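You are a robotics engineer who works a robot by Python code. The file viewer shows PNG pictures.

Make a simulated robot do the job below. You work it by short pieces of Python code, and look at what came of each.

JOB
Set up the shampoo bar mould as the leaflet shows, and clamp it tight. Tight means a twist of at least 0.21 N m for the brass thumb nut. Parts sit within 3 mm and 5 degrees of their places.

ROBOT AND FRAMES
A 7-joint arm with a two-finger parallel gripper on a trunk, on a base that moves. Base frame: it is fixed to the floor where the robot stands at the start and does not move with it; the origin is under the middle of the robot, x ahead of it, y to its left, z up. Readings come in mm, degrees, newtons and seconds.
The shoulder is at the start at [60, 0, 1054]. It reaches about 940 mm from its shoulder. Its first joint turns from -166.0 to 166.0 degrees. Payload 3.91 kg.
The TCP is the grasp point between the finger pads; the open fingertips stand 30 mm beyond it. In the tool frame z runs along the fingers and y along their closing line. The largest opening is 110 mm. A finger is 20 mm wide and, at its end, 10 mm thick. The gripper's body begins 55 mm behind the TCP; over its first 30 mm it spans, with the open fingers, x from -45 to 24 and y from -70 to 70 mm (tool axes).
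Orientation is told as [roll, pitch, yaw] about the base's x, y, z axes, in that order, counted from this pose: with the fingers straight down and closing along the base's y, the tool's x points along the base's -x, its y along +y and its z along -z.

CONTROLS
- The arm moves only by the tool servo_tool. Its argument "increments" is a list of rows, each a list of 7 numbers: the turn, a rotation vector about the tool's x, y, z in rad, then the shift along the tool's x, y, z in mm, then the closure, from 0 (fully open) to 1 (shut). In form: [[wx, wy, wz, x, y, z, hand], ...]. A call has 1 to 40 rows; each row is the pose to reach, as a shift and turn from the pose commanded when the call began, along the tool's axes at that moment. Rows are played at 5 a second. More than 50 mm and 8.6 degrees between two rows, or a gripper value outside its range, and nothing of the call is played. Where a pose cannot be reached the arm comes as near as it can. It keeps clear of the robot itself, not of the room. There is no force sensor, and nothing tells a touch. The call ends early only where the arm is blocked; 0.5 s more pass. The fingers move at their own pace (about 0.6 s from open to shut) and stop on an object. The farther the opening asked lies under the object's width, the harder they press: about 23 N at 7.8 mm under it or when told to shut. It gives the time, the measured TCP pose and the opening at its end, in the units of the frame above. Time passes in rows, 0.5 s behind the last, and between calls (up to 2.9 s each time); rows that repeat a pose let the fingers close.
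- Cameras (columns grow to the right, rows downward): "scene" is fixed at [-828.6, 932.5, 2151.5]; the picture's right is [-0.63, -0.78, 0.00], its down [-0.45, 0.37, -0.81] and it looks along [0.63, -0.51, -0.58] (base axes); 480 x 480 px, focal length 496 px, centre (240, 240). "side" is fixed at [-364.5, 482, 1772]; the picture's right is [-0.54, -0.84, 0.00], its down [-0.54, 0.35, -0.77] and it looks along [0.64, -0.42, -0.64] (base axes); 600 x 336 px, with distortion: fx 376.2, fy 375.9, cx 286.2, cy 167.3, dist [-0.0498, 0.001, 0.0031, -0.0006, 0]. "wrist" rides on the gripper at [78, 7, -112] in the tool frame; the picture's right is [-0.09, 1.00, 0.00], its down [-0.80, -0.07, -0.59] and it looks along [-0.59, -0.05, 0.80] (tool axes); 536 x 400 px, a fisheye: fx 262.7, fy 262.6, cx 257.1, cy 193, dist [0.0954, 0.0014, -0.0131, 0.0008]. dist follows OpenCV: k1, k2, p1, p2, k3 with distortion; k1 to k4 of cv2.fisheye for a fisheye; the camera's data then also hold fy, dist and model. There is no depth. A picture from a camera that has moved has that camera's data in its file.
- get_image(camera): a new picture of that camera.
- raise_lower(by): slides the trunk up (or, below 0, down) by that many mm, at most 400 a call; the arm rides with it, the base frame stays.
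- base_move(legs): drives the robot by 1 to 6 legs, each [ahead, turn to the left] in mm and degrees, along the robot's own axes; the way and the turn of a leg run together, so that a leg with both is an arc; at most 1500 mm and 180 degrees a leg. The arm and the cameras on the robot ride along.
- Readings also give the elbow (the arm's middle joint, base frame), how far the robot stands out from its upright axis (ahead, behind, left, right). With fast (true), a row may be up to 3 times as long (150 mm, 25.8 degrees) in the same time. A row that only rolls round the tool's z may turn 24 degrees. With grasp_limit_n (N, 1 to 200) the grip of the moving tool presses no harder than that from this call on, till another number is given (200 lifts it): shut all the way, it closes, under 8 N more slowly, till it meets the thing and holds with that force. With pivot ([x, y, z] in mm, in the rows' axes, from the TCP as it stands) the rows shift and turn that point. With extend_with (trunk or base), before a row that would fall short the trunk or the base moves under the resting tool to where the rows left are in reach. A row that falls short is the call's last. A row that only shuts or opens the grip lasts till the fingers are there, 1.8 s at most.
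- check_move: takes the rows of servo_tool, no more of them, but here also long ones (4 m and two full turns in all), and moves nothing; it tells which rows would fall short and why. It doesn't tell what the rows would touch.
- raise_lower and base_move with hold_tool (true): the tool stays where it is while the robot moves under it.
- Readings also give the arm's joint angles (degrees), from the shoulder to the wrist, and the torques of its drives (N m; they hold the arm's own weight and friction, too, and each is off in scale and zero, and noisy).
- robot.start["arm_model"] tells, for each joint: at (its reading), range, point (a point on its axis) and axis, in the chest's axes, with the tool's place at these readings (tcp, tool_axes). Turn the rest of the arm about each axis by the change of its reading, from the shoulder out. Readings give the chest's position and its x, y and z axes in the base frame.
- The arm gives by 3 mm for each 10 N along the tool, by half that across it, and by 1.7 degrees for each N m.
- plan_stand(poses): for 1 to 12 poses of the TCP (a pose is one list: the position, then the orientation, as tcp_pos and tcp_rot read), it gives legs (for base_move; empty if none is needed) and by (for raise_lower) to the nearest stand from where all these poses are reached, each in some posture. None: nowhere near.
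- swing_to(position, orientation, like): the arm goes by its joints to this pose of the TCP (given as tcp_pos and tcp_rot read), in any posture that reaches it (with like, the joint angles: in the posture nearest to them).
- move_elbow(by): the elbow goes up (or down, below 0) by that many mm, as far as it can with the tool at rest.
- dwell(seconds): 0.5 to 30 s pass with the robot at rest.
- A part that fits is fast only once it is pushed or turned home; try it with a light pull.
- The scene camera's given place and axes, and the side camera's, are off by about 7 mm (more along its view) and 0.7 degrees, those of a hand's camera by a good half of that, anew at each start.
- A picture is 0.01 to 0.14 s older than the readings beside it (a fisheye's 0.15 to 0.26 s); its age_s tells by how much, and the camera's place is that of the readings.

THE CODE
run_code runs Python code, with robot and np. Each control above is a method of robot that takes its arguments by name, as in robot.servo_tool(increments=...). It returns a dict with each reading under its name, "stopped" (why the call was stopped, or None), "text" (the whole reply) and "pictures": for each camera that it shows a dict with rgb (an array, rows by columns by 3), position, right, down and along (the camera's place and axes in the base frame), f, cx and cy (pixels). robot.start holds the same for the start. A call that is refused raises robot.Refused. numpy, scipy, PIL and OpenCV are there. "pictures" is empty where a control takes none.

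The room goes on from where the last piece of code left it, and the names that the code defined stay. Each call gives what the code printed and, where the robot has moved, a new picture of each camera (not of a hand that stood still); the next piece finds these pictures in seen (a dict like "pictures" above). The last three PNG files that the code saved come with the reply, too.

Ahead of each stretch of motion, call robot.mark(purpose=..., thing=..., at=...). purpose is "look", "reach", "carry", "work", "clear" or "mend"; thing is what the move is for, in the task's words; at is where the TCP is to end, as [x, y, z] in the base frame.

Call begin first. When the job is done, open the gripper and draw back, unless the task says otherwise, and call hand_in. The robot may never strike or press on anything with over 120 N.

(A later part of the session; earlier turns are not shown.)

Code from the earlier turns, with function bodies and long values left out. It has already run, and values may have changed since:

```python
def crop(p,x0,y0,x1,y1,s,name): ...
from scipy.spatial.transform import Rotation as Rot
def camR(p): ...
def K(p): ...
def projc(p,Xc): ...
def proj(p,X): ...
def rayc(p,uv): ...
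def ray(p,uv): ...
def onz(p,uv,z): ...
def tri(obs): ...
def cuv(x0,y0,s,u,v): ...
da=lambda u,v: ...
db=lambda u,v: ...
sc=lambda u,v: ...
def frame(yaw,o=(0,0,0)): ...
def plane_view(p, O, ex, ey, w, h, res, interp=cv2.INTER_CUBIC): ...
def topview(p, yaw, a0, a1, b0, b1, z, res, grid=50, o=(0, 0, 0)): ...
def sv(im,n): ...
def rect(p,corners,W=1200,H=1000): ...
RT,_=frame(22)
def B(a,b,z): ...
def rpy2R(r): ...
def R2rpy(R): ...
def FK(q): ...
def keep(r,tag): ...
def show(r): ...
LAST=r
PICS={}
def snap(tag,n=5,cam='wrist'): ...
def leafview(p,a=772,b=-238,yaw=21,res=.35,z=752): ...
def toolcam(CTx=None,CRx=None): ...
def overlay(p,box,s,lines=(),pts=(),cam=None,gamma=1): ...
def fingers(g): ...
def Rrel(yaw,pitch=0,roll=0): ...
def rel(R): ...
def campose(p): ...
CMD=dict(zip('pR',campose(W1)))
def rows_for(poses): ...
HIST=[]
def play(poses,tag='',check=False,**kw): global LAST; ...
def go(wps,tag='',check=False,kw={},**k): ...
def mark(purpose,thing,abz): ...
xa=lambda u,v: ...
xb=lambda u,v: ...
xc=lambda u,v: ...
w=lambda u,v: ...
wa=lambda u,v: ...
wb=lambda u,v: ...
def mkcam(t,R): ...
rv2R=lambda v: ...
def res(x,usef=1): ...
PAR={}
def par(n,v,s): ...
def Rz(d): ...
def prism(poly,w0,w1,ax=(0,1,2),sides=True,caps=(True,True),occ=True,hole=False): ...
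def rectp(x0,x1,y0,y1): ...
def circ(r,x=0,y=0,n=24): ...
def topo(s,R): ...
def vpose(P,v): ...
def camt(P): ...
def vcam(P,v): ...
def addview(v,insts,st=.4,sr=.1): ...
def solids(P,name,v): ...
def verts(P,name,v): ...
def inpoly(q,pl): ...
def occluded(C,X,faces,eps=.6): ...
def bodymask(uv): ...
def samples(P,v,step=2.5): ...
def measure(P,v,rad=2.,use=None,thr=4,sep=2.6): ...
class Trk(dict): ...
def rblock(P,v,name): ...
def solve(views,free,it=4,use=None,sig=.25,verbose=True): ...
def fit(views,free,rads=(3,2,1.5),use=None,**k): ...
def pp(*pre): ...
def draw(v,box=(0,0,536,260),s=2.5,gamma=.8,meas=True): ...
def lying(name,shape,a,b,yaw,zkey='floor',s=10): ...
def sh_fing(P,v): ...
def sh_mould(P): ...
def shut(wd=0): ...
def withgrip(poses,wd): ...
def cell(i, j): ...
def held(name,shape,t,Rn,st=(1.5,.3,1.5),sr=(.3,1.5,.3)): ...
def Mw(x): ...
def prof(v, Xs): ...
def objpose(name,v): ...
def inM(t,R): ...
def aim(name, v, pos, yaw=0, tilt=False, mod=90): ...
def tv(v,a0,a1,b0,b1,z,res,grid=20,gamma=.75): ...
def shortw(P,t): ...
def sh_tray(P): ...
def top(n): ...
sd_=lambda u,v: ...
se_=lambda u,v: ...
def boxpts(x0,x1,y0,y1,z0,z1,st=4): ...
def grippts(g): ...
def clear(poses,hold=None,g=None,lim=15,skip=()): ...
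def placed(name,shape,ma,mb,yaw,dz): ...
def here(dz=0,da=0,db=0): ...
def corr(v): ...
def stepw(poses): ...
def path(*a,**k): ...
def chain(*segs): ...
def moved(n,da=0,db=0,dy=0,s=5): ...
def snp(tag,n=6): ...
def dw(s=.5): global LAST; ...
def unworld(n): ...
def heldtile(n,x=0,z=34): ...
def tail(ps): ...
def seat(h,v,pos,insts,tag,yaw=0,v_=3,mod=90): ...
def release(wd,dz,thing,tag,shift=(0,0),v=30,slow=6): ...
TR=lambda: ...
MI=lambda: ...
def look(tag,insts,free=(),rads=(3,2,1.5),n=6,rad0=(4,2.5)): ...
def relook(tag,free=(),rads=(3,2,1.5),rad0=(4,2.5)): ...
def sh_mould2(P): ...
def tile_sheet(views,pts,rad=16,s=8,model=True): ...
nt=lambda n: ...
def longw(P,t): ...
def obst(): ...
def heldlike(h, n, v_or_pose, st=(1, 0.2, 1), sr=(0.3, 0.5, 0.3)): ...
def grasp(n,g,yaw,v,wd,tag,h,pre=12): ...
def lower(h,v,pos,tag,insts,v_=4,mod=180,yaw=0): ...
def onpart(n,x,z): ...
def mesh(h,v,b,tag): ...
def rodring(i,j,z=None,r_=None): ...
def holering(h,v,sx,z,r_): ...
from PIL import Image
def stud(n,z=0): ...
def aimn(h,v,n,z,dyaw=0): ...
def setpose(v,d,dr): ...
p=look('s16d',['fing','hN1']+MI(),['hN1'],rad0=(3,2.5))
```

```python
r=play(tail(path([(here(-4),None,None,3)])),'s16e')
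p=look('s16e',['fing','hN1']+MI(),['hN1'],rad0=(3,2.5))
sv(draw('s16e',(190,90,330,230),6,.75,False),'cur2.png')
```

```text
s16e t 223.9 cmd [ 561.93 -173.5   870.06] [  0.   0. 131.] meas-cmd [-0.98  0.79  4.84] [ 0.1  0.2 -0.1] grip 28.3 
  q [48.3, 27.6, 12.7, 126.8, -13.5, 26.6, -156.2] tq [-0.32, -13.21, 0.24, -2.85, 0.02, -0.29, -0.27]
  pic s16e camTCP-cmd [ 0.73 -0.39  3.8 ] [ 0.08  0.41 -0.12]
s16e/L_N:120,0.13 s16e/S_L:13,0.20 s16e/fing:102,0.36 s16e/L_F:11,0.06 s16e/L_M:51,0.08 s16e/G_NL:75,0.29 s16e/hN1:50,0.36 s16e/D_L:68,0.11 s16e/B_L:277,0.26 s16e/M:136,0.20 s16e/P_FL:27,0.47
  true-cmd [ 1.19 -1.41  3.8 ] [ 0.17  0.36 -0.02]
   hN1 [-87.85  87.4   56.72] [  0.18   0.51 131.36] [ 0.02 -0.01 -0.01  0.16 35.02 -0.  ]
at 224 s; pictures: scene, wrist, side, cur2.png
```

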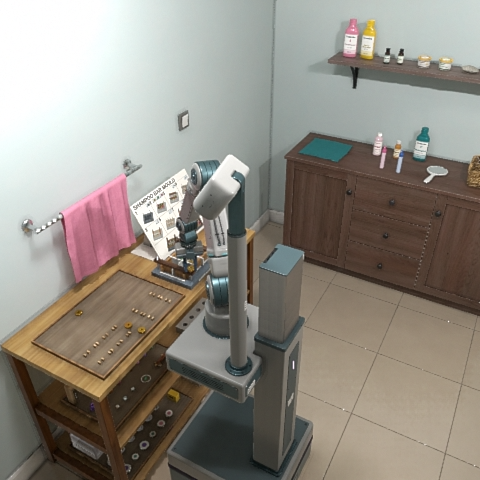

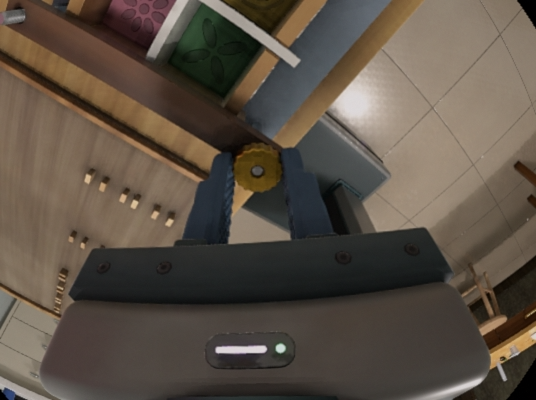

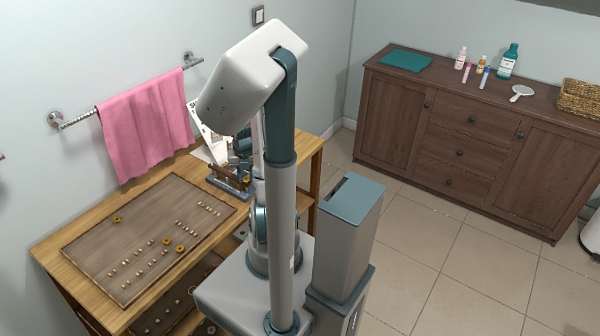

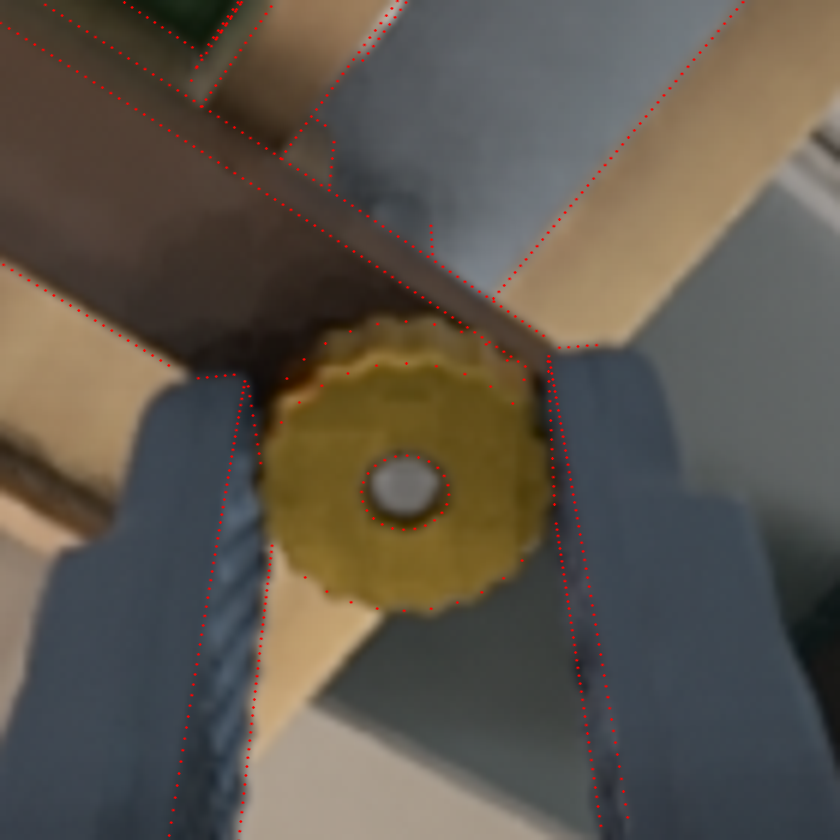

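```python
for k in PICS:
    if k[0] in 'chs' and 'cmd' in PICS[k] and k+'.0' in PAR and k not in('c1','c1b','c1c','h2','h2b'):
        cp,cR=PICS[k]['cmd'];d,dy=corr(k);t,R=vpose(PAR,k)
        print(k,cp@RT,round(rel(cR)[2]),'true-cmd',d,'tilt',(rel(RT@R)-rel(cR))[:2],'reading-cmd',(PICS[k]['tcp']-cp)@RT)
```

```text
c2 [ 622.91 -205.5   828.  ] 0 true-cmd [ 0.41 -0.26  1.86] tilt [-0.17  0.01] reading-cmd [-0.35  0.56  0.4 ]
c2b [ 621.36 -205.6   822.35] 0 true-cmd [ 0.63 -0.61  1.25] tilt [-0.16 -0.09] reading-cmd [-0.84  0.95  0.85]
c2c [ 621.32 -205.39  817.64] 0 true-cmd [ 0.3  -0.64  1.62] tilt [-0.31 -0.07] reading-cmd [-0.56  0.53  1.36]
h3 [879. 266. 836.] 0 true-cmd [ 0.34  0.02 -0.44] tilt [-0.39  0.  ] reading-cmd [-1.46 -0.28 -0.2 ]
c3 [ 621.21 -319.56  820.  ] 0 true-cmd [-0.11 -0.87  2.11] tilt [-0.34 -0.09] reading-cmd [-0.36  0.12  0.4 ]
c3c [ 621.28 -318.77  812.36] 0 true-cmd [-0.67 -1.02  2.03] tilt [-0.4  -0.26] reading-cmd [-1.99 -0.25  3.64]
h4 [855.76 353.49 825.2 ] 25 true-cmd [0.43 0.23 0.47] tilt [-0.09  0.15] reading-cmd [-0.51  0.93  0.7 ]
c4 [ 663.71 -319.56  820.5 ] 0 true-cmd [-0.67 -1.01  1.65] tilt [-0.1   0.22] reading-cmd [-0.97 -0.3   0.7 ]
c4c [ 663.6  -319.32  812.99] 0 true-cmd [-0.11 -1.52  1.19] tilt [-0.13  0.22] reading-cmd [-0.88 -0.85  3.21]
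h5 [856.5 137.  828. ] -5 true-cmd [ 0.28 -0.05 -0.28] tilt [-0.17 -0.02] reading-cmd [-0.83  1.44  0.7 ]
c5 [ 679.11 -262.36  827.  ] -90 true-cmd [ 0.36 -0.15  0.12] tilt [-0.01 -0.15] reading-cmd [-2.03 -0.63  0.6 ]
c5b [ 678.55 -263.17  822.17] -90 true-cmd [ 0.84 -0.1   0.08] tilt [-0.14 -0.12] reading-cmd [-1.67  0.48  1.23]
c5c [ 678.31 -263.19  817.87] -91 true-cmd [ 0.79 -0.23  0.72] tilt [ 0.04 -0.14] reading-cmd [-0.06  0.16  1.63]
h6 [755.09 355.24 827.3 ] -2 true-cmd [-0.53  0.22  0.  ] tilt [-0.29 -0.02] reading-cmd [-2.11 -0.59  0.1 ]
c6 [ 621.31 -262.86  826.5 ] -90 true-cmd [ 0.1  -0.15  0.75] tilt [-0.1  -0.09] reading-cmd [-0.87 -0.44  0.8 ]
c6b [ 621.81 -262.87  820.66] -90 true-cmd [ 0.03 -0.7   0.77] tilt [-0.12  0.04] reading-cmd [-1.62 -0.    1.24]
c6c [ 622.06 -262.29  820.02] -90 true-cmd [-0.27 -0.81  1.17] tilt [ 0.08 -0.19] reading-cmd [-2.82 -1.59  1.98]
h7 [665.9   24.75 844.  ] -90 true-cmd [0.23 0.07 0.56] tilt [ 0.07 -0.25] reading-cmd [-0.49 -0.55 -0.3 ]
c7 [ 709.47 -263.01  844.62] -90 true-cmd [-0.13  0.19  0.24] tilt [-0.01 -0.25] reading-cmd [-1.03  1.27  0.88]
c7b [ 709.52 -263.48  840.22] -90 true-cmd [ 0.44 -0.1   1.37] tilt [-0.01 -0.22] reading-cmd [-0.96  0.18  2.18]
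c7c [ 709.01 -263.24  829.73] -90 true-cmd [ 0.28 -0.17  1.77] tilt [-0.1  -0.29] reading-cmd [-0.05 -0.66  1.87]
h8 [585.82  25.68 844.  ] -90 true-cmd [ 0.26  0.43 -0.56] tilt [ 0.12 -0.22] reading-cmd [-0.28  0.48 -0.3 ]
c8 [ 591.37 -262.53  841.72] -90 true-cmd [-0.11 -0.5   0.4 ] tilt [ 0.04 -0.1 ] reading-cmd [-0.37 -1.05  1.88]
c8c [ 591.37 -262.67  830.58] -90 true-cmd [ 0.37 -0.38  1.63] tilt [-0.01 -0.1 ] reading-cmd [-2.05 -1.31  1.62]
h9 [625.77  25.58 844.  ] -90 true-cmd [ 0.61 -0.02 -0.14] tilt [ 0.05 -0.13] reading-cmd [-0.72 -0.4   0.1 ]
c9 [ 650.27 -262.82  841.92] -90 true-cmd [ 0.67 -0.33 -0.38] tilt [-0.04 -0.11] reading-cmd [-0.61  0.02  1.38]
c9c [ 649.76 -262.78  831.01] -90 true-cmd [0.63 0.12 1.4 ] tilt [-0.05 -0.14] reading-cmd [-0.29  0.05  2.19]
h10 [613.24 245.9  844.  ] -1 true-cmd [-0.09 -0.18  0.81] tilt [-0.28  0.04] reading-cmd [-1.    0.38  0.2 ]
c10 [ 620.39 -349.73  875.92] 0 true-cmd [-0.49  0.13  0.56] tilt [-0.42 -0.09] reading-cmd [-0.76  1.12  0.48]
c10b [ 620.24 -350.39  853.85] 0 true-cmd [ 0.26 -0.32  1.65] tilt [-0.06 -0.03] reading-cmd [ 0.7  -0.57  0.35]
c10c [ 619.69 -350.24  829.7 ] 0 true-cmd [ 0.23 -0.16  1.73] tilt [-0.3   0.13] reading-cmd [-1.56  0.84  1.5 ]
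h11 [614.61 346.19 844.  ] -1 true-cmd [ 0.3   0.01 -0.16] tilt [-0.01 -0.11] reading-cmd [-1.32 -0.13 -0.4 ]
c11 [ 621.35 -175.03  875.12] 0 true-cmd [0.75 0.19 0.26] tilt [-0.32 -0.09] reading-cmd [0.32 0.44 0.88]
c11b [ 620.83 -175.68  853.37] 0 true-cmd [0.09 0.   0.45] tilt [-0.29 -0.11] reading-cmd [-0.28 -0.62  1.03]
c11c [ 621.53 -175.5   830.38] 0 true-cmd [ 0.51 -0.37  1.16] tilt [-0.27 -0.01] reading-cmd [0.   0.31 1.52]
h12 [613.26 195.46 844.  ] -1 true-cmd [-0.19  0.06  0.36] tilt [-0.15 -0.06] reading-cmd [-2.01  1.39  0.  ]
c12 [ 620.58 -291.03  876.12] 0 true-cmd [-0.29 -1.05  0.46] tilt [-0.06 -0.26] reading-cmd [-0.32 -0.23  0.48]
c12b [ 621.12 -290.85  854.71] 0 true-cmd [ 0.72 -0.55  2.29] tilt [-0.18  0.04] reading-cmd [ 0.05 -0.03  0.69]
c12c [ 620.54 -290.96  830.29] 0 true-cmd [ 0.12 -1.25  2.16] tilt [-0.17 -0.13] reading-cmd [-0.34 -0.71  1.81]
h13 [613.88 296.07 844.  ] -1 true-cmd [-0.03  0.44  0.42] tilt [-0.1  -0.06] reading-cmd [-2.17  0.15  1.3 ]
c13 [ 620.96 -234.03  876.12] 0 true-cmd [ 0.16 -0.93  0.59] tilt [-0.06 -0.18] reading-cmd [-0.52 -1.    1.78]
c13b [ 621.36 -233.75  854.65] 0 true-cmd [-0.08 -1.32  1.9 ] tilt [-0.06 -0.11] reading-cmd [-1.67 -1.52  0.65]
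c13c [ 621.55 -233.26  830.91] 0 true-cmd [ 0.16 -1.74  2.5 ] tilt [ 0.23 -0.09] reading-cmd [-1.78 -0.21  2.59]
h14 [784.9   37.28 826.3 ] -8 true-cmd [-0.21 -1.63  0.66] tilt [-0.13  0.01] reading-cmd [-1.17 -1.35  2.5 ]
c14 [ 637.69 -349.74  888.72] 0 true-cmd [-0.23 -0.91 -0.1 ] tilt [-0.25  0.05] reading-cmd [-1.53  0.4   0.88]
c14b [ 637.83 -349.58  879.56] 0 true-cmd [-0.24 -1.27  1.04] tilt [-0.28  0.07] reading-cmd [-1.56 -1.32  0.44]
c14c [ 637.2  -349.29  854.26] 0 true-cmd [ 0.39 -0.68  1.61] tilt [-0.34 -0.13] reading-cmd [0.02 0.7  1.54]
h15 [776.53 189.16 826.6 ] 75 true-cmd [ 0.14 -0.9  -0.28] tilt [-0.25  0.06] reading-cmd [-0.66 -0.24  1.  ]
c15 [ 638.85 -174.95  888.92] 0 true-cmd [ 0.41 -0.74  0.32] tilt [-0.33  0.22] reading-cmd [-0.01  0.42 -0.52]
c15b [ 639.45 -174.43  879.83] -1 true-cmd [ 0.01 -0.29  1.44] tilt [-0.17 -0.03] reading-cmd [-0.67 -1.04  0.07]
c15c [ 640.28 -175.05  854.52] 0 true-cmd [-0.08 -0.49  2.57] tilt [-0.13 -0.  ] reading-cmd [-0.33  0.08  3.28]
h16 [707.26 108.76 825.6 ] 45 true-cmd [ 0.47 -0.91  0.12] tilt [-0.19  0.02] reading-cmd [-0.77  1.08  0.5 ]
c16 [ 563.06 -175.    895.42] 116 true-cmd [ 0.49 -0.56  0.87] tilt [0.05 0.31] reading-cmd [-0.36 -0.57  0.68]
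s16 [ 562.13 -174.3   883.36] 131 true-cmd [ 0.96 -1.55  1.44] tilt [0.16 0.31] reading-cmd [-0.82 -0.71 -0.06]
s16b [ 561.93 -173.5   881.56] 131 true-cmd [ 1.13 -2.14  1.66] tilt [0.17 0.35] reading-cmd [-1.33  0.72  0.94]
s16c [ 561.93 -173.5   879.06] 131 true-cmd [ 0.57 -1.37  1.1 ] tilt [0.16 0.23] reading-cmd [-1.23 -0.62 -0.26]
s16d [ 561.93 -173.5   874.06] 131 true-cmd [ 0.94 -1.27  0.8 ] tilt [0.17 0.28] reading-cmd [-0.89  0.75  0.84]
s16e [ 561.93 -173.5   870.06] 131 true-cmd [ 1.19 -1.41  3.8 ] tilt [0.17 0.36] reading-cmd [-0.98  0.79  4.84]
at 224 s; pictures: none, as the robot has not moved
```

```python
def rollrows(total,dz=0,w=None,step=23.5,soft=True):
    # eased roll about the tool's z (positive = clockwise from above), dz = feed along the tool
    sg=np.sign(total);T_=abs(total)
    n=2
    while True:
        prof=np.ones(n)
        if soft and n>=3: prof[0]=.5;prof[-1]=.4
        if T_/prof.sum()<=step: break
        n+=1
    s=np.cumsum(prof)/prof.sum();w=CMD['w'] if w is None else w
    return [[0.,0.,float(np.radians(total*x)),0.,0.,float(dz*x),float(np.clip(1-w/110,0,1))] for x in s]
def playrows(rows,tag,**kw):
    global LAST
    r=keep(robot.servo_tool(increments=rows,**kw),tag);LAST=r
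    x=np.array(rows[-1]);CMD['p']=CMD['p']+CMD['R']@x[3:6];CMD['R']=CMD['R']@Rot.from_rotvec(x[:3]).as_matrix();CMD['w']=110*(1-x[6])
    m=np.array(r['tcp_pos']);Rm=rpy2R(r['tcp_rot'])
    HIST.append((tag,CMD['p']@RT,rel(CMD['R']),m@RT,rel(Rm),r['grip_width'],r['joint angles'],r['joint torques']))
    print(tag,'t',r['t'],'cmd',CMD['p']@RT,rel(CMD['R']),'meas-cmd',(m-CMD['p'])@RT,(rel(Rm)-rel(CMD['R'])+180)%360-180,'grip',r['grip_width'],'\n  q',r['joint angles'],'tq',r['joint torques'])
    if r['stopped']: print('STOPPED',r['text'])
    return r
rows=rollrows(315)
print(len(rows),np.degrees([x[2] for x in rows]))
ps=[(CMD['p'],CMD['R']@Rot.from_rotvec(x[:3]).as_matrix(),28.2) for x in rows];clear(ps,g=44,lim=40)
print(robot.check_move(increments=rows)['text'])
mark('work','thumb nut',here())
r=playrows(rows,'t16a')
p=look('t16a',['fing','hN1']+MI(),['hN1'],rad0=(4,2.5))
sv(draw('t16a'),'cur.png');sv(draw('t16a',(190,90,330,230),6,.75,False),'cur2.png')
```

```text
15 [ 11.33  33.99  56.65  79.32 101.98 124.64 147.3  169.96 192.63 215.29 237.95 260.61 283.27 305.94 315.  ]
clearance (15 rows): hand-B_L 5.8@1; hand-rod 16.3@13; hand-L_N 17.8@1; hand-S_L 17.9@1; hand-D_L 31.5@15
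every row is in reach
t16a t 227.4 cmd [ 561.93 -173.5   870.06] [  0.   0. 176.] meas-cmd [-1.06 -1.01  1.54] [0.2 0.3 0.4] grip 28.3 
  q [-12.4, 46.4, -62.4, 126.8, 61.7, 46.9, 91.3] tq [-0.93, -13.92, -6.16, -2.46, 0.02, 0.03, -0.18]
  pic t16a camTCP-cmd [ 0.28 -1.09  2.65] [0.16 0.37 0.35]
t16a/P_NR:44,0.37 t16a/S_R:12,0.48 t16a/L_N:155,0.24 t16a/fing:100,0.38 t16a/L_M:53,0.67 t16a/G_NL:78,0.44 t16a/hN1:55,0.24 t16a/D_L:93,0.12 t16a/B_L:114,0.25 t16a/M:256,0.20 t16a/B_R:164,0.24 t16a/D_R:93,0.10 t16a/Y_NM:64,0.32
  true-cmd [ 1.19 -1.42  2.17] [0.17 0.06 0.95]
   hN1 [-87.5   87.45  55.95] [  0.12   0.03 177.33] [ 0.4   0.05  0.05 -0.02 34.16 -0.  ]
at 227 s; pictures: scene, wrist, side, cur.png, cur2.png
```

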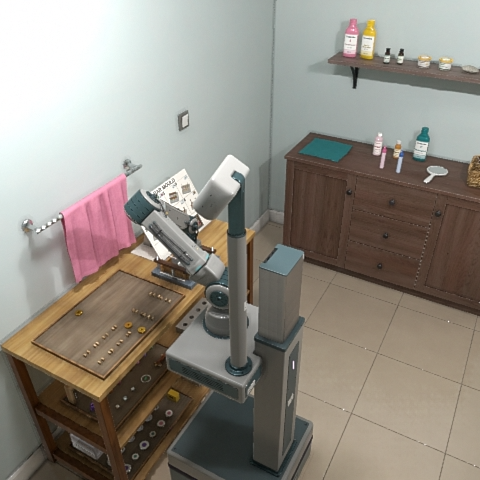

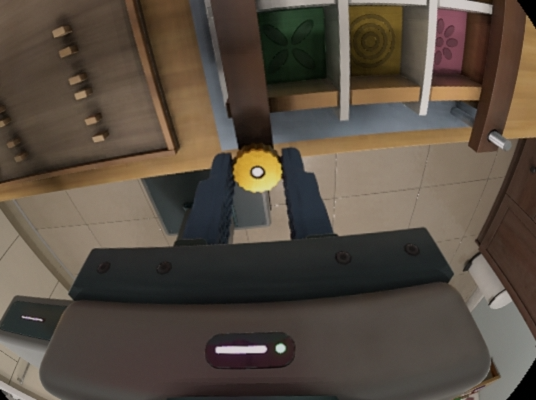

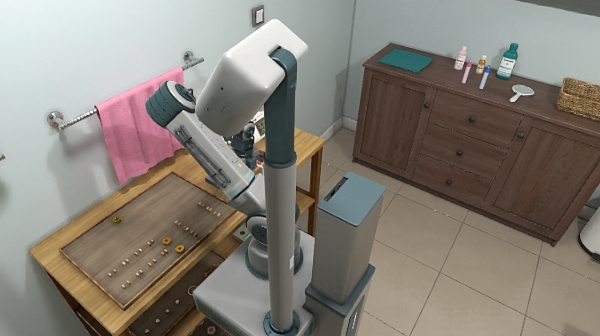

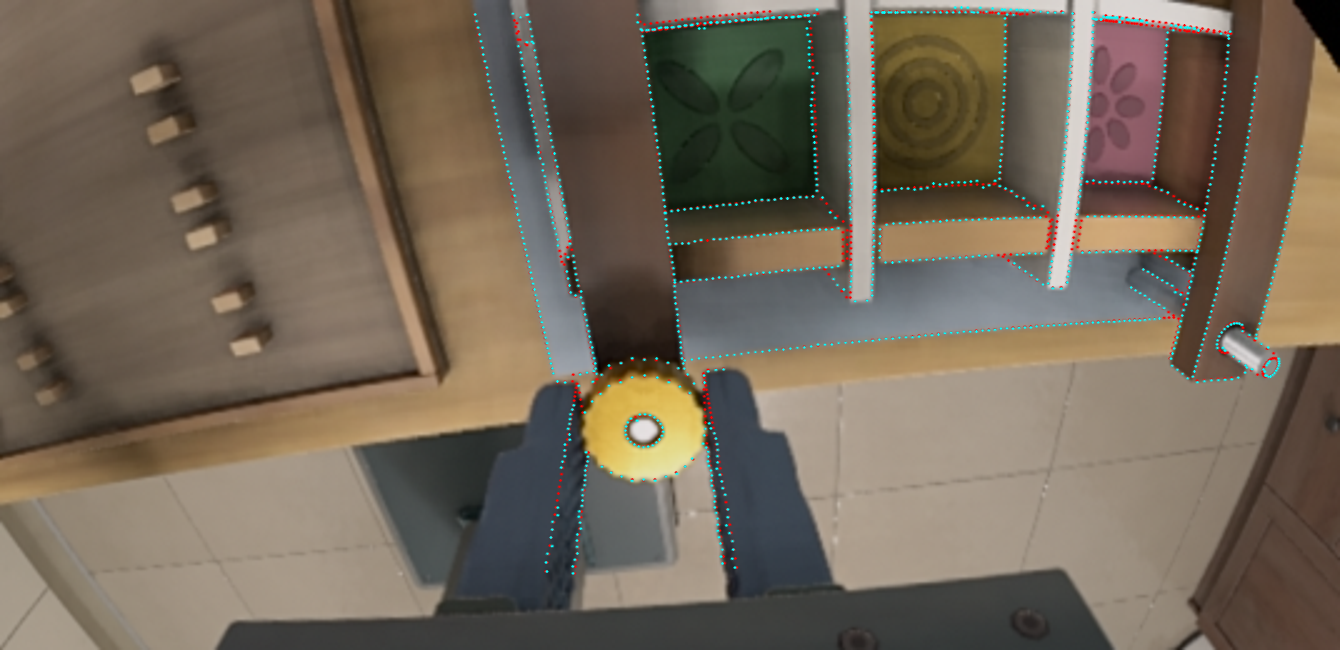

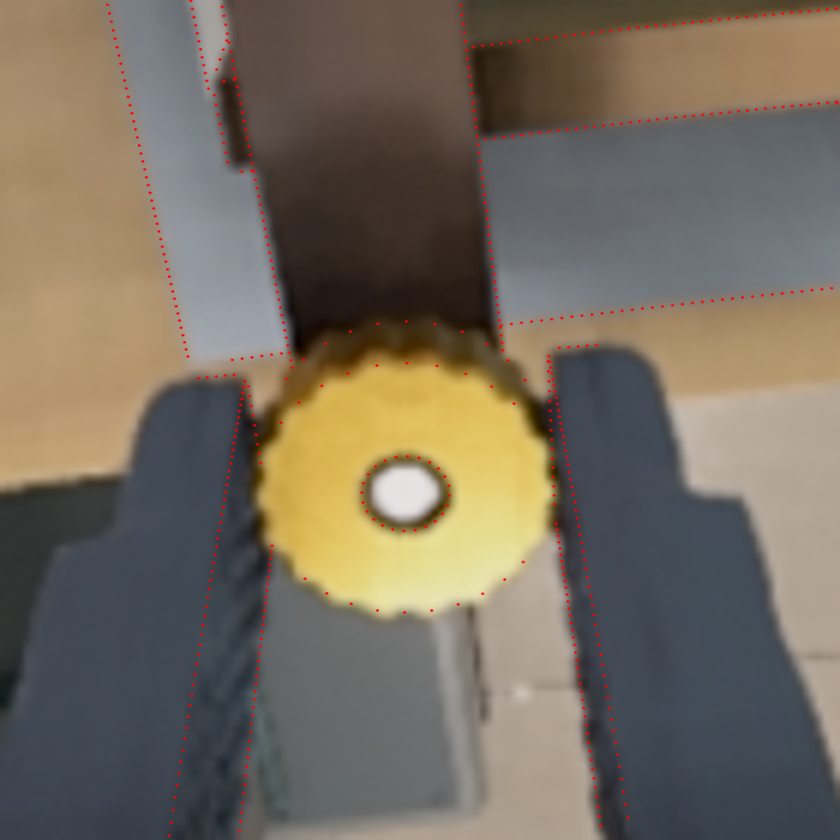

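```python
def cyc(back,fwd,wg,dz=0,wo=37,dzb=0):
    rows=[[0,0,0,0,0,0,1-wo/110]]+rollrows(-back,dzb,wo)
    b=np.array(rows[-1]);b[6]=1-wg/110;rows.append(list(b))
    for x in rollrows(fwd,dz,wg):
        x=np.array(x);x[:6]+=b[:6];rows.append(list(x))
    return [[float(v) for v in x] for x in rows]
rows=cyc(315,360,24.5,dz=1.2);print(len(rows))
print(robot.check_move(increments=rows[:20])['text'])
try:
    r=playrows(rows,'t16b')
    p=look('t16b',['fing','hN1']+MI(),['hN1'],rad0=(4,2.5));print(r['text'])
    sv(draw('t16b'),'cur.png');sv(draw('t16b',(190,90,330,230),6,.75,False),'cur2.png')
except robot.Refused as e: print('refused',e)
```

```text
34
every row is in reach
t16b t 235.5 cmd [ 561.93 -173.5   868.86] [  0.   0. 131.] meas-cmd [-1.07  0.83  0.44] [-0.1  0.  -0.1] grip 29.1 
  q [-15.9, 53.0, -68.4, 126.8, 67.7, 53.6, 132.7] tq [-0.1, -15.82, -8.96, -3.58, 0.08, -0.77, -0.17]
  pic t16b camTCP-cmd [1.28 1.19 1.71] [-0.22 -0.01 -0.11]
t16b/L_N:121,0.15 t16b/S_L:12,0.20 t16b/fing:102,0.44 t16b/L_F:7,0.18 t16b/L_M:51,0.11 t16b/G_NL:80,0.19 t16b/hN1:41,0.45 t16b/D_L:64,0.11 t16b/B_L:261,0.21 t16b/M:142,0.16 t16b/P_FL:28,0.53
  true-cmd [ 1.1  -1.38  0.14] [-0.01  0.09  0.68]
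   hN1 [-87.91  87.78  53.56] [  0.07   0.1  132.06] [-0.06 -0.08 -0.15  0.02 33.32 -0.  ]
t: 235.5
tcp_pos: [584.7, 50.0, 869.3]
tcp_rot: [-0.1, 0.0, 152.9]
grip_width: 29.1
joint angles: [-15.9, 53.0, -68.4, 126.8, 67.7, 53.6, 132.7]
joint torques: [-0.1, -15.82, -8.96, -3.58, 0.08, -0.77, -0.17]
elbow: [471.6, 318.7, 1271.6]
joints allow a turn about the tool's z of: [40.0, -360.0]
trunk travel left (down, up): [-499.0, 111.0]
robot x, y, heading: [148.5, 135.6, 21.5]
stands out: [458.0, 258.0, 258.0, 329.0]
chest position: [149.2, 135.5, 1053.6]
chest axes: [[0.9293, 0.3692, -0.0001], [-0.3692, 0.9293, -0.0004], [0.0, 0.0004, 1.0]]
at 235 s; pictures: scene, wrist, side, cur.png, cur2.png
```

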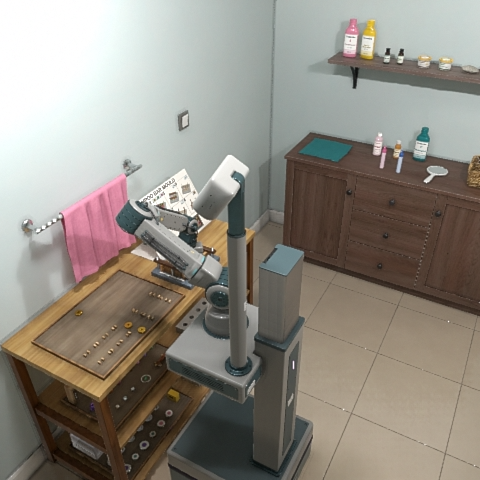

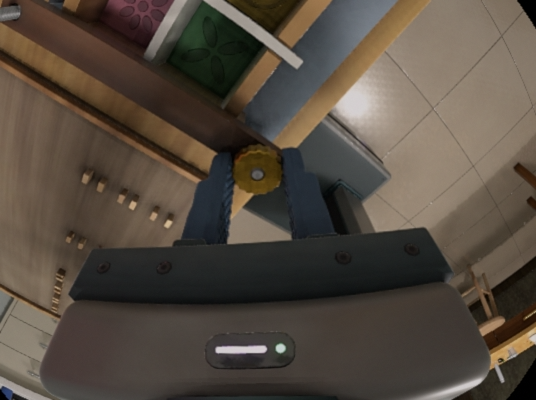

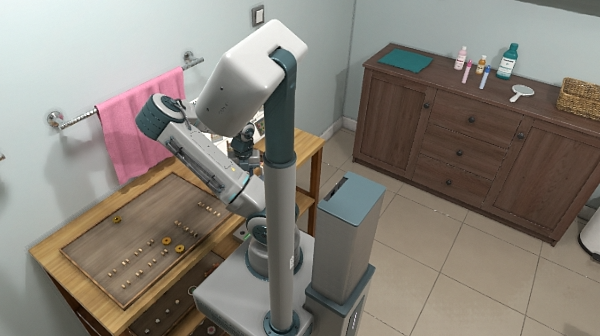

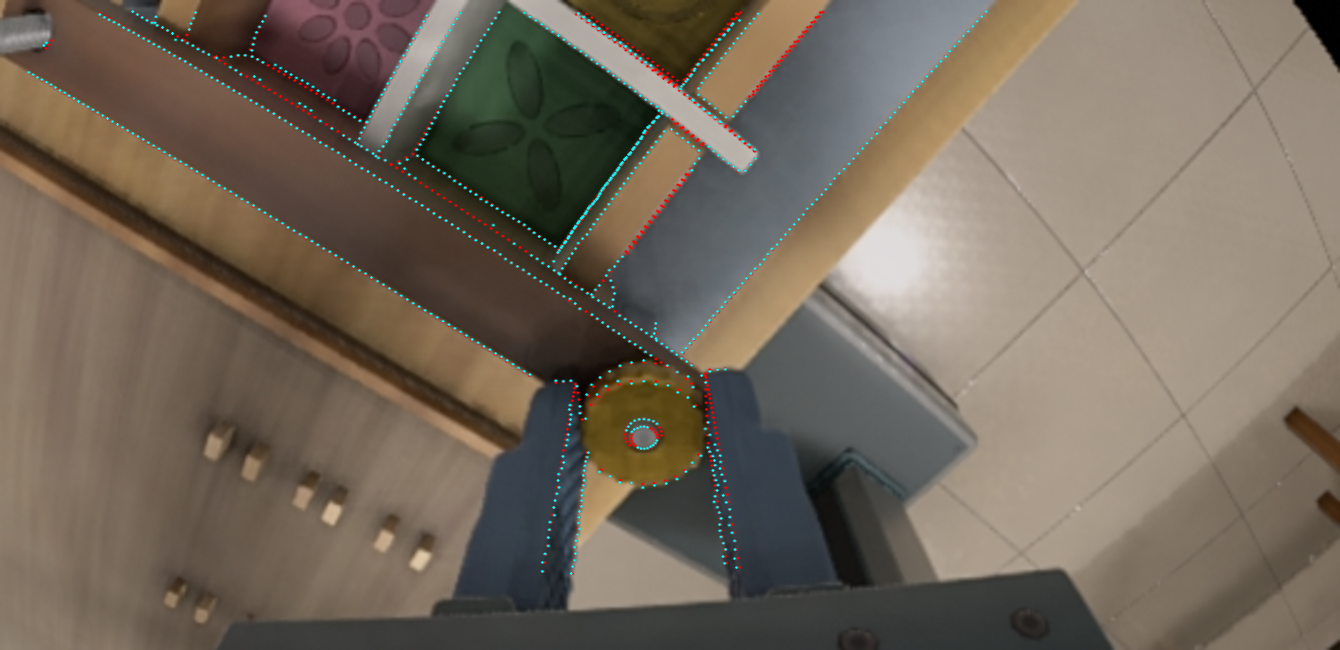

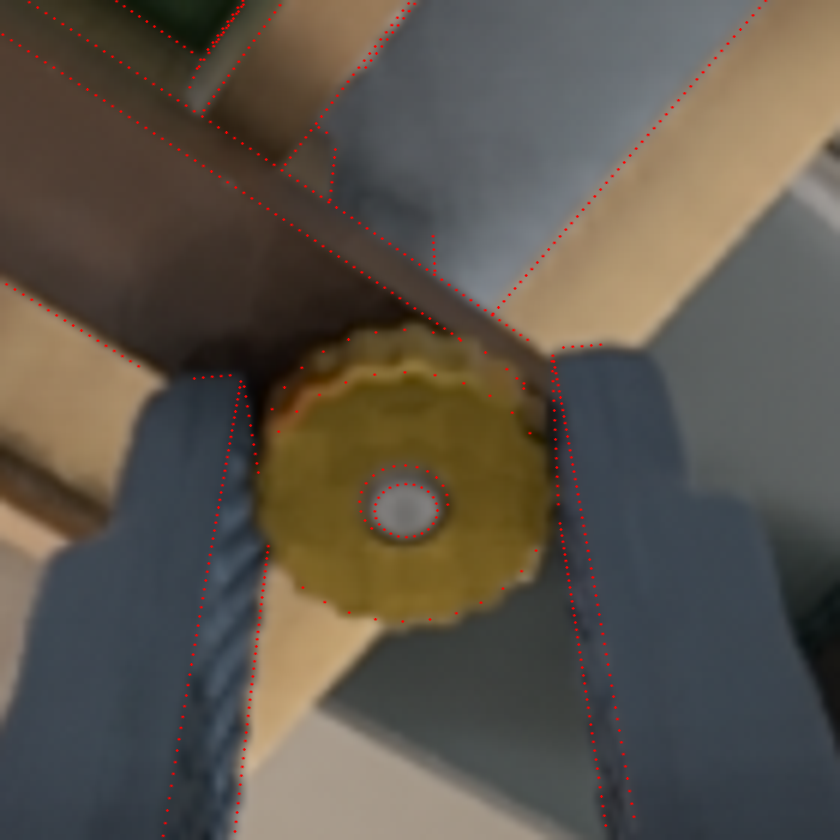

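```python
a=tv('s16e',560,720,-120,120,775,4);b=tv('t16b',560,720,-120,120,775,4)
sv(np.vstack([a,b]),'cur.png')
import cv2
def shift(a,b):
    ga=cv2.cvtColor(a,cv2.COLOR_RGB2GRAY).astype(np.float32);gb=cv2.cvtColor(b,cv2.COLOR_RGB2GRAY).astype(np.float32)
    w=np.eye(2,3,dtype=np.float32);cc,w=cv2.findTransformECC(ga,gb,w,cv2.MOTION_TRANSLATION,(3,100,1e-6),None,3);return cc,w[:,2]
print(a.shape)
a=tv('s16e',600,720,-10,60,775,4,grid=1000);b=tv('t16b',600,720,-10,60,775,4,grid=1000);c=tv('t16a',600,720,-10,60,775,4,grid=1000);d=tv('c16',600,720,-10,60,775,4,grid=1000)
print(shift(a,b),shift(a,c),shift(a,d))
sv(np.hstack([a,b,c,d]),'cur2.png')
```

```text
(40, 60, 3)
Traceback (most recent call last):
  File "code100", line 9, in <module>
    print(shift(a,b),shift(a,c),shift(a,d))
                                ~~~~~^^^^^
  File "code100", line 6, in shift
    w=np.eye(2,3,dtype=np.float32);cc,w=cv2.findTransformECC(ga,gb,w,cv2.MOTION_TRANSLATION,(3,100,1e-6),None,3);return cc,w[:,2]
                                        ~~~~~~~~~~~~~~~~~~~~^^^^^^^^^^^^^^^^^^^^^^^^^^^^^^^^^^^^^^^^^^^^^^^^^^^^
cv2.error: OpenCV(4.12.0) /io/opencv/modules/video/src/ecc.cpp:574: error: (-7:Iterations do not converge) NaN encountered. in function 'findTransformECC'
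at 235 s; pictures: cur.png
```

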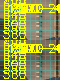

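```python
ims=[tv(v,570,690,-10,110,775,.25,grid=1000) for v in ['s16e','t16b','t16a','c16']]
for im in ims[1:]:
    try: print(shift(ims[0][20:-20,20:-20],im[20:-20,20:-20]))
    except Exception as e: print('x')
sv(np.vstack([np.hstack(ims[:2]),np.hstack(ims[2:])]),'cur2.png')
```

```text
(0.9333610775332329, array([5.09, 4.52], dtype=float32))
(0.46704989669256725, array([ -55.56, -117.85], dtype=float32))
(0.8201043954818222, array([ 36.47, -83.93], dtype=float32))
at 235 s; pictures: cur2.png
```

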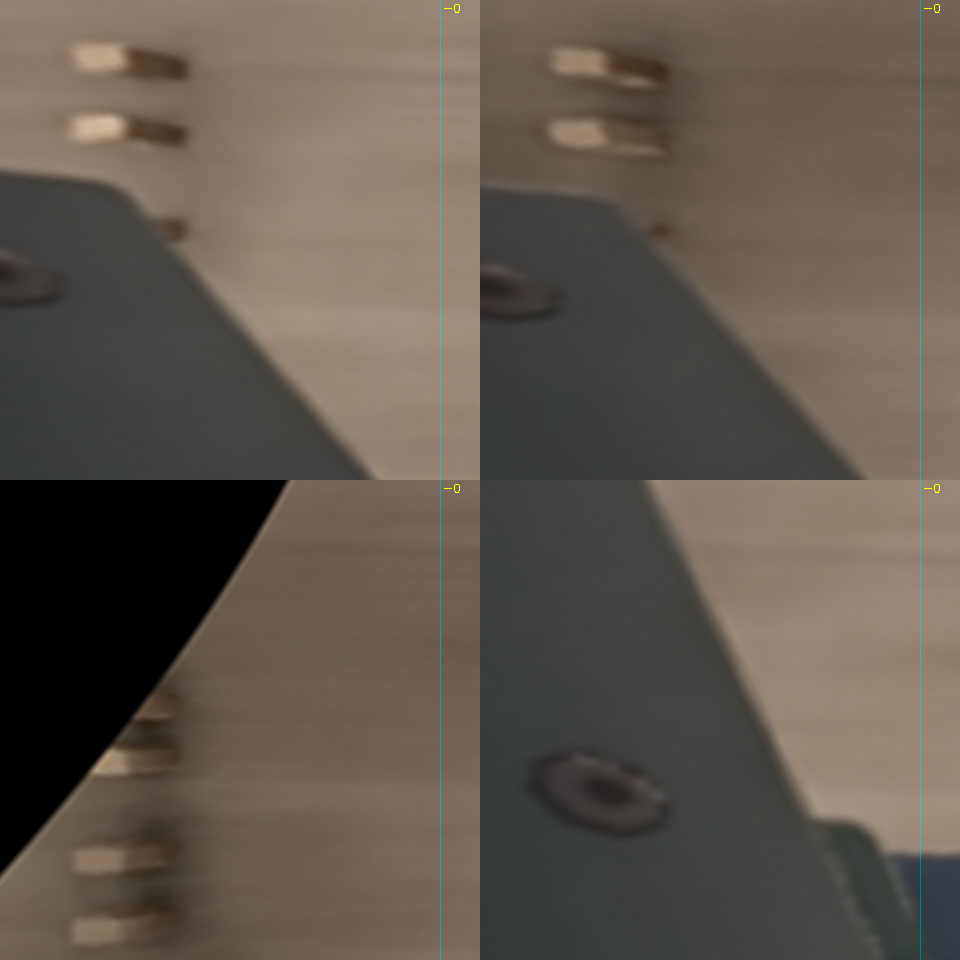

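```python
rows=cyc(360,360,24.5,dz=1.25,dzb=-1.5);print(len(rows))
r=playrows(rows,'t16c')
p=look('t16c',['fing','hN1']+MI(),['hN1'],rad0=(4,2.5));print(r['text'])
sv(draw('t16c'),'cur.png');sv(draw('t16c',(190,90,330,230),6,.75,False),'cur2.png')
```

```text
36
t16c t 243.9 cmd [ 561.93 -173.5   869.11] [  0.   0. 131.] meas-cmd [-0.15 -0.62 -0.21] [ 0.  -0.1 -0.1] grip 29.1 
  q [-15.7, 52.6, -68.0, 126.7, 67.2, 53.2, 133.0] tq [0.43, -15.16, -8.63, -2.43, -0.28, -0.31, -0.27]
  pic t16c camTCP-cmd [1.39 0.46 1.99] [-0.13 -0.03 -0.1 ]
t16c/L_N:89,0.59 t16c/S_L:6,1.05 t16c/fing:99,0.37 t16c/L_F:4,0.79 t16c/L_M:42,0.63 t16c/G_NL:61,0.56 t16c/hN1:40,0.66 t16c/D_L:57,0.83 t16c/B_L:94,0.77 t16c/M:68,0.57 t16c/P_FL:21,0.54 t16c/Y_NM:18,0.77
  true-cmd [ 2.23 -0.21  1.47] [-0.26  0.13  0.87]
   hN1 [-86.84  89.14  54.57] [ -0.17   0.06 132.25] [-0.26 -0.09 -0.09 -0.07 33.89 -0.  ]
t: 243.9
tcp_pos: [586.1, 49.0, 868.9]
tcp_rot: [0.0, -0.1, 152.9]
grip_width: 29.1
joint angles: [-15.7, 52.6, -68.0, 126.7, 67.2, 53.2, 133.0]
joint torques: [0.43, -15.16, -8.63, -2.43, -0.28, -0.31, -0.27]
elbow: [471.8, 316.0, 1276.0]
joints allow a turn about the tool's z of: [40.0, -360.0]
trunk travel left (down, up): [-499.0, 111.0]
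robot x, y, heading: [148.5, 135.6, 21.5]
stands out: [457.0, 258.0, 258.0, 329.0]
chest position: [149.4, 135.4, 1053.9]
chest axes: [[0.9295, 0.3689, -0.0002], [-0.3689, 0.9295, -0.0002], [0.0001, 0.0003, 1.0]]
at 244 s; pictures: scene, wrist, side, cur.png, cur2.png
```

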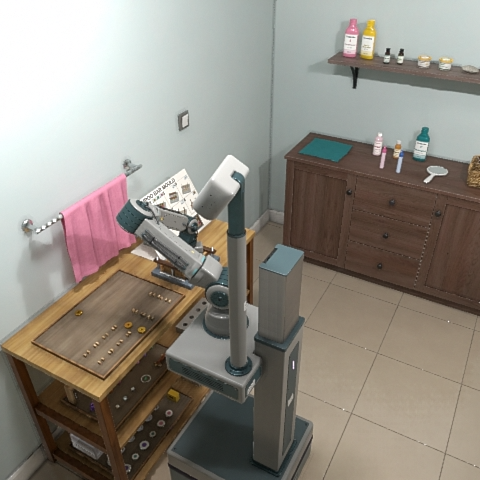

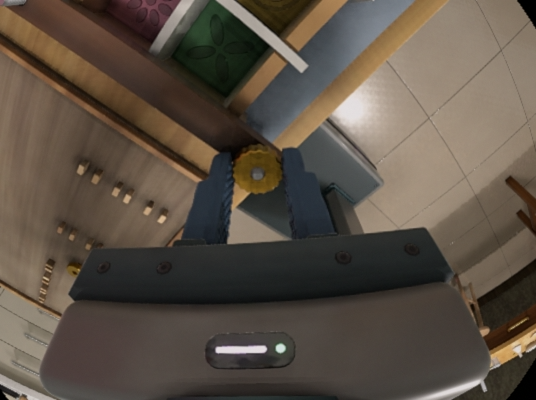

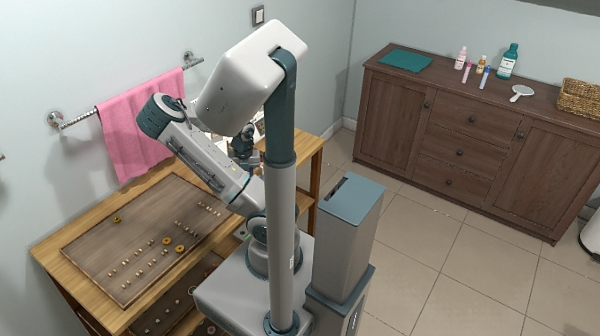

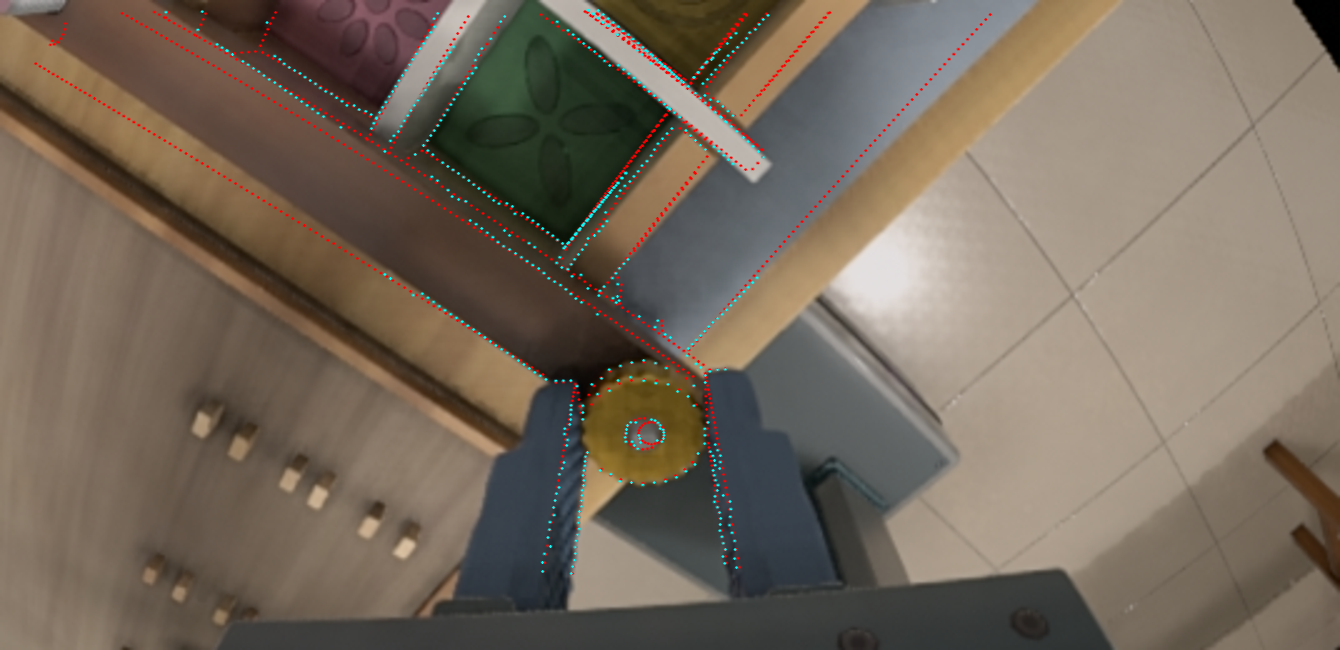

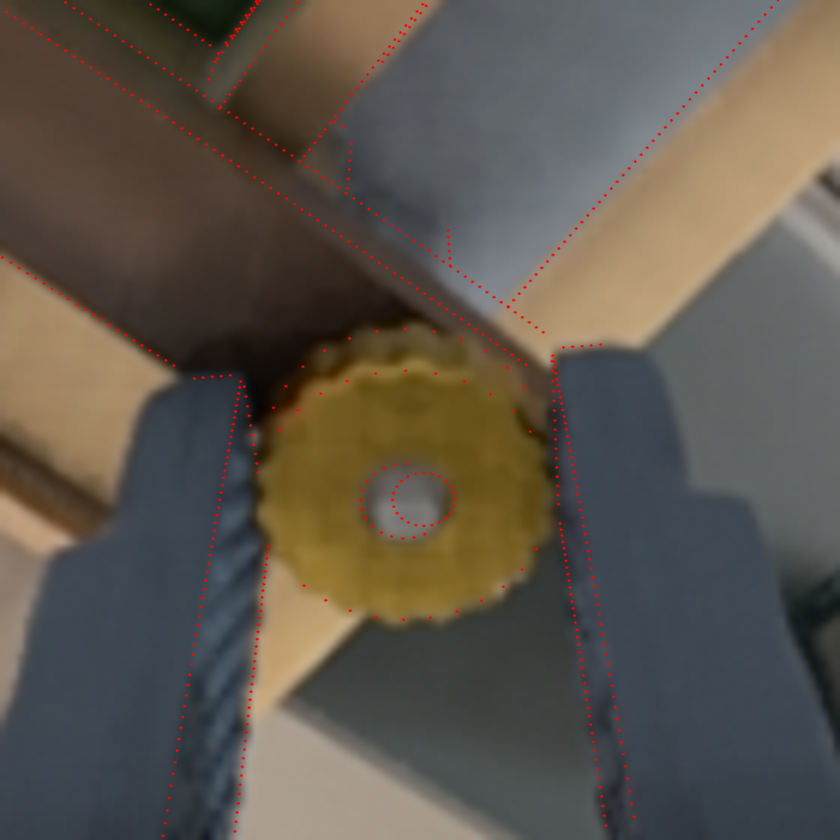

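```python
dw(.5)
p=look('t16c',['fing','hN1']+MI(),['hN1'],rad0=(4,2.5))
sv(draw('t16c'),'cur.png');sv(draw('t16c',(190,90,330,230),6,.75,False),'cur2.png')
```

```text
dwell t 244.4 meas-cmd [-0.15 -0.62 -0.21] [ 0.  -0.1 -0.1] grip 29.1 tq [0.17, -15.33, -8.51, -2.1, -0.25, -0.52, -0.28]
  pic t16c camTCP-cmd [1.36 0.46 1.99] [-0.13 -0.04 -0.08]
t16c/L_N:119,0.18 t16c/S_L:12,0.38 t16c/fing:101,0.42 t16c/L_F:10,0.11 t16c/L_M:53,0.27 t16c/G_NL:80,0.33 t16c/hN1:44,0.46 t16c/D_L:65,0.24 t16c/B_L:268,0.30 t16c/M:155,0.18 t16c/P_FL:21,0.22
  true-cmd [ 1.36 -1.76  0.05] [0.18 0.26 0.1 ]
   hN1 [-87.82  87.3   53.45] [  0.23   0.52 131.48] [-0.21 -0.05 -0.07  0.26 33.59  0.  ]
at 244 s; pictures: scene, wrist, side, cur.png, cur2.png
```

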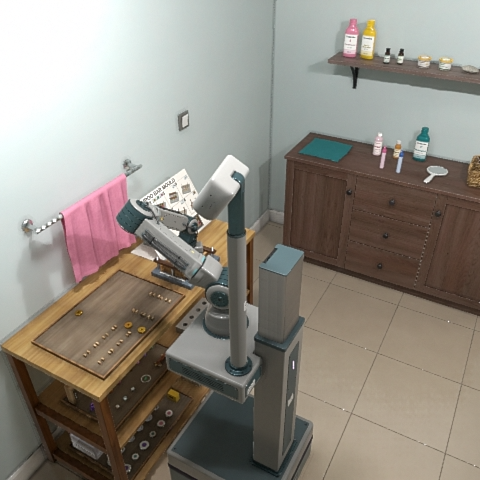

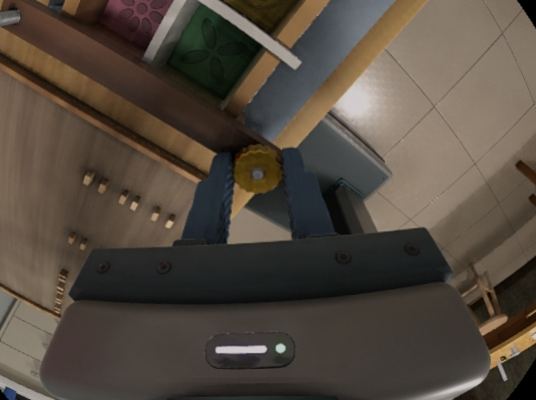

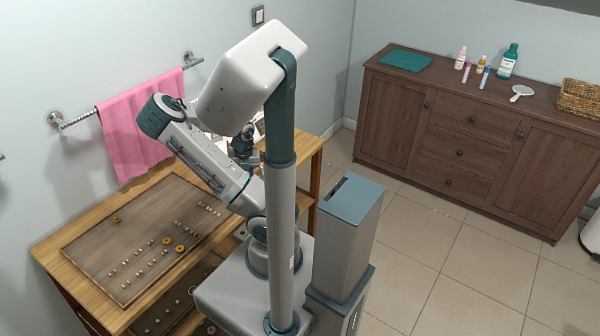

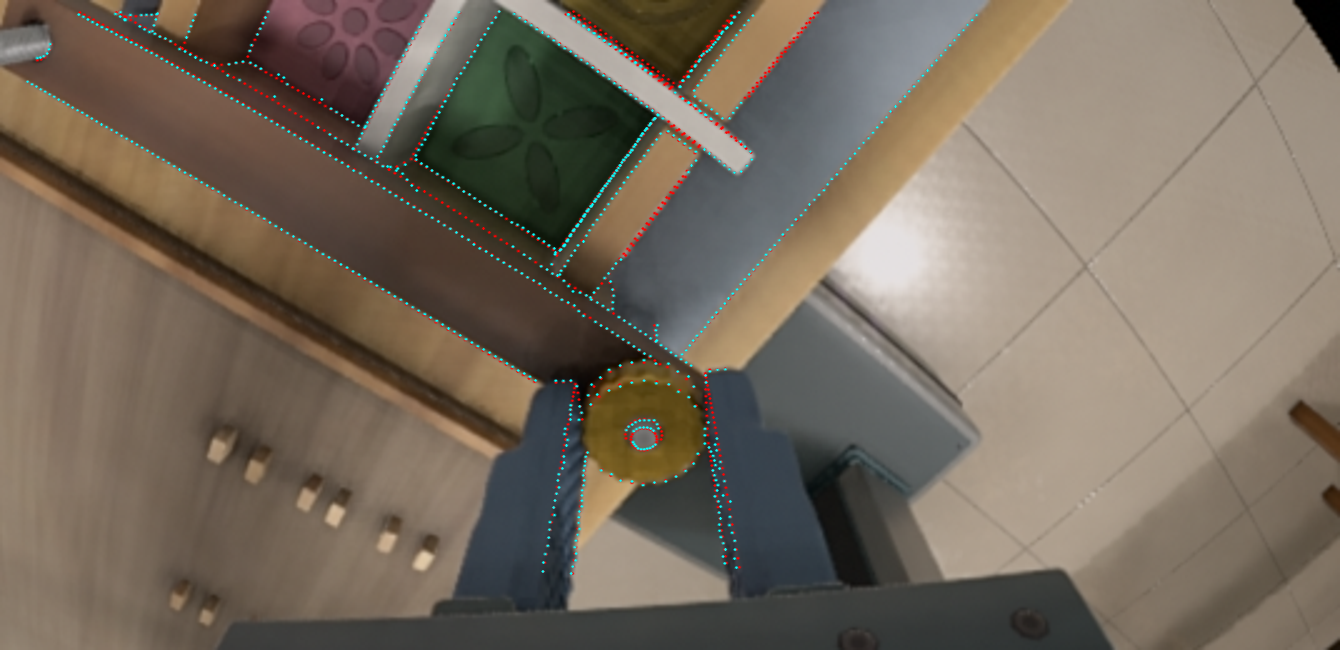

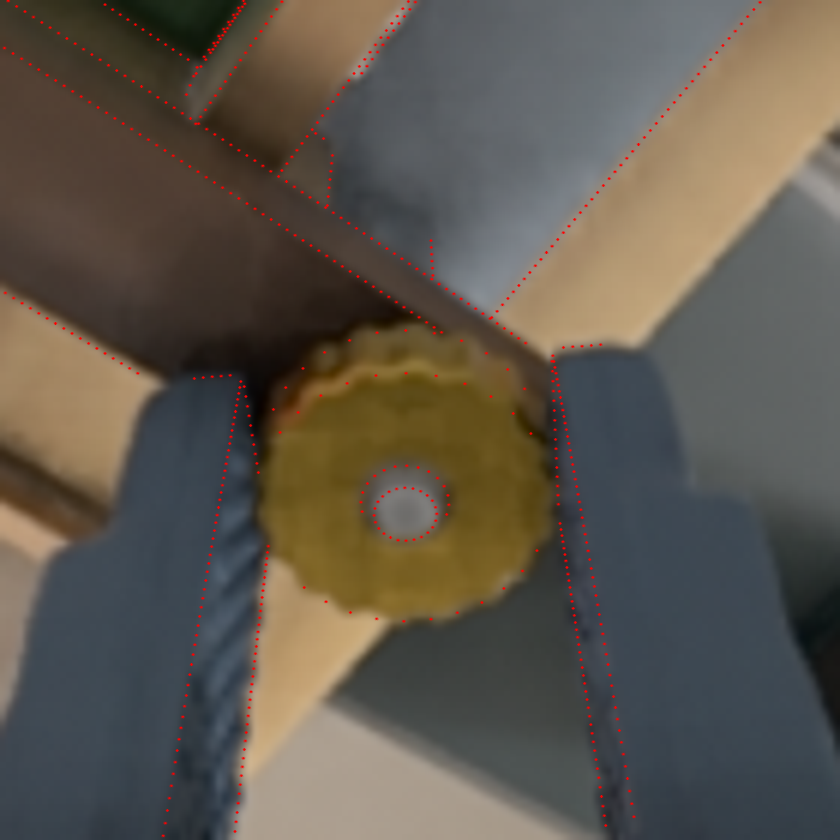

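```python
from scipy.ndimage import map_coordinates,gaussian_filter
from scipy.optimize import least_squares
def rect(v,c,z,R=18,res=.15):
    # picture rectified on the plane z (abz), about centre c, axes: tool-fixed (u right in the picture, w towards the camera)
    cam=vcam(PAR,v);t,Rt=vpose(PAR,v);ex=Rt[:,0].copy();ex[2]=0;ex/=np.linalg.norm(ex);ey=Rt[:,1].copy();ey[2]=0;ey/=np.linalg.norm(ey)
    g=np.arange(-R,R+1e-6,res);U,W=np.meshgrid(g,-g)
    X=np.array([c[0],c[1],z])+U[...,None]*ey+W[...,None]*ex
    uv=proj(cam,X.reshape(-1,3));im=PICS[v]['im']
    out=np.stack([map_coordinates(im[...,k].astype(float),[uv[:,1],uv[:,0]],order=3,mode='nearest') for k in range(3)],-1).reshape(len(g),len(g),3)
    return out,g
s=stud('NL',69.3)
ims=[]
for v in ['s16d','s16e','t16a','t16b','t16c']:
    o,g=rect(v,s,s[2]);o=(255*(np.clip(o,0,255)/255)**.7).astype(np.uint8).copy();ims.append(o)
    c=len(g)//2
    for rr in (3,14.1): cv2.circle(o,(c*16,c*16),int(rr/.15*16),(255,0,0),1,cv2.LINE_AA,4)
sv(np.array(Image.fromarray(np.vstack([np.hstack(ims[:3]),np.hstack(ims[3:]+[ims[0]*0])])).resize((723*2,482*2),Image.BICUBIC)),'cur.png')
```

```text
at 244 s; pictures: cur.png
```

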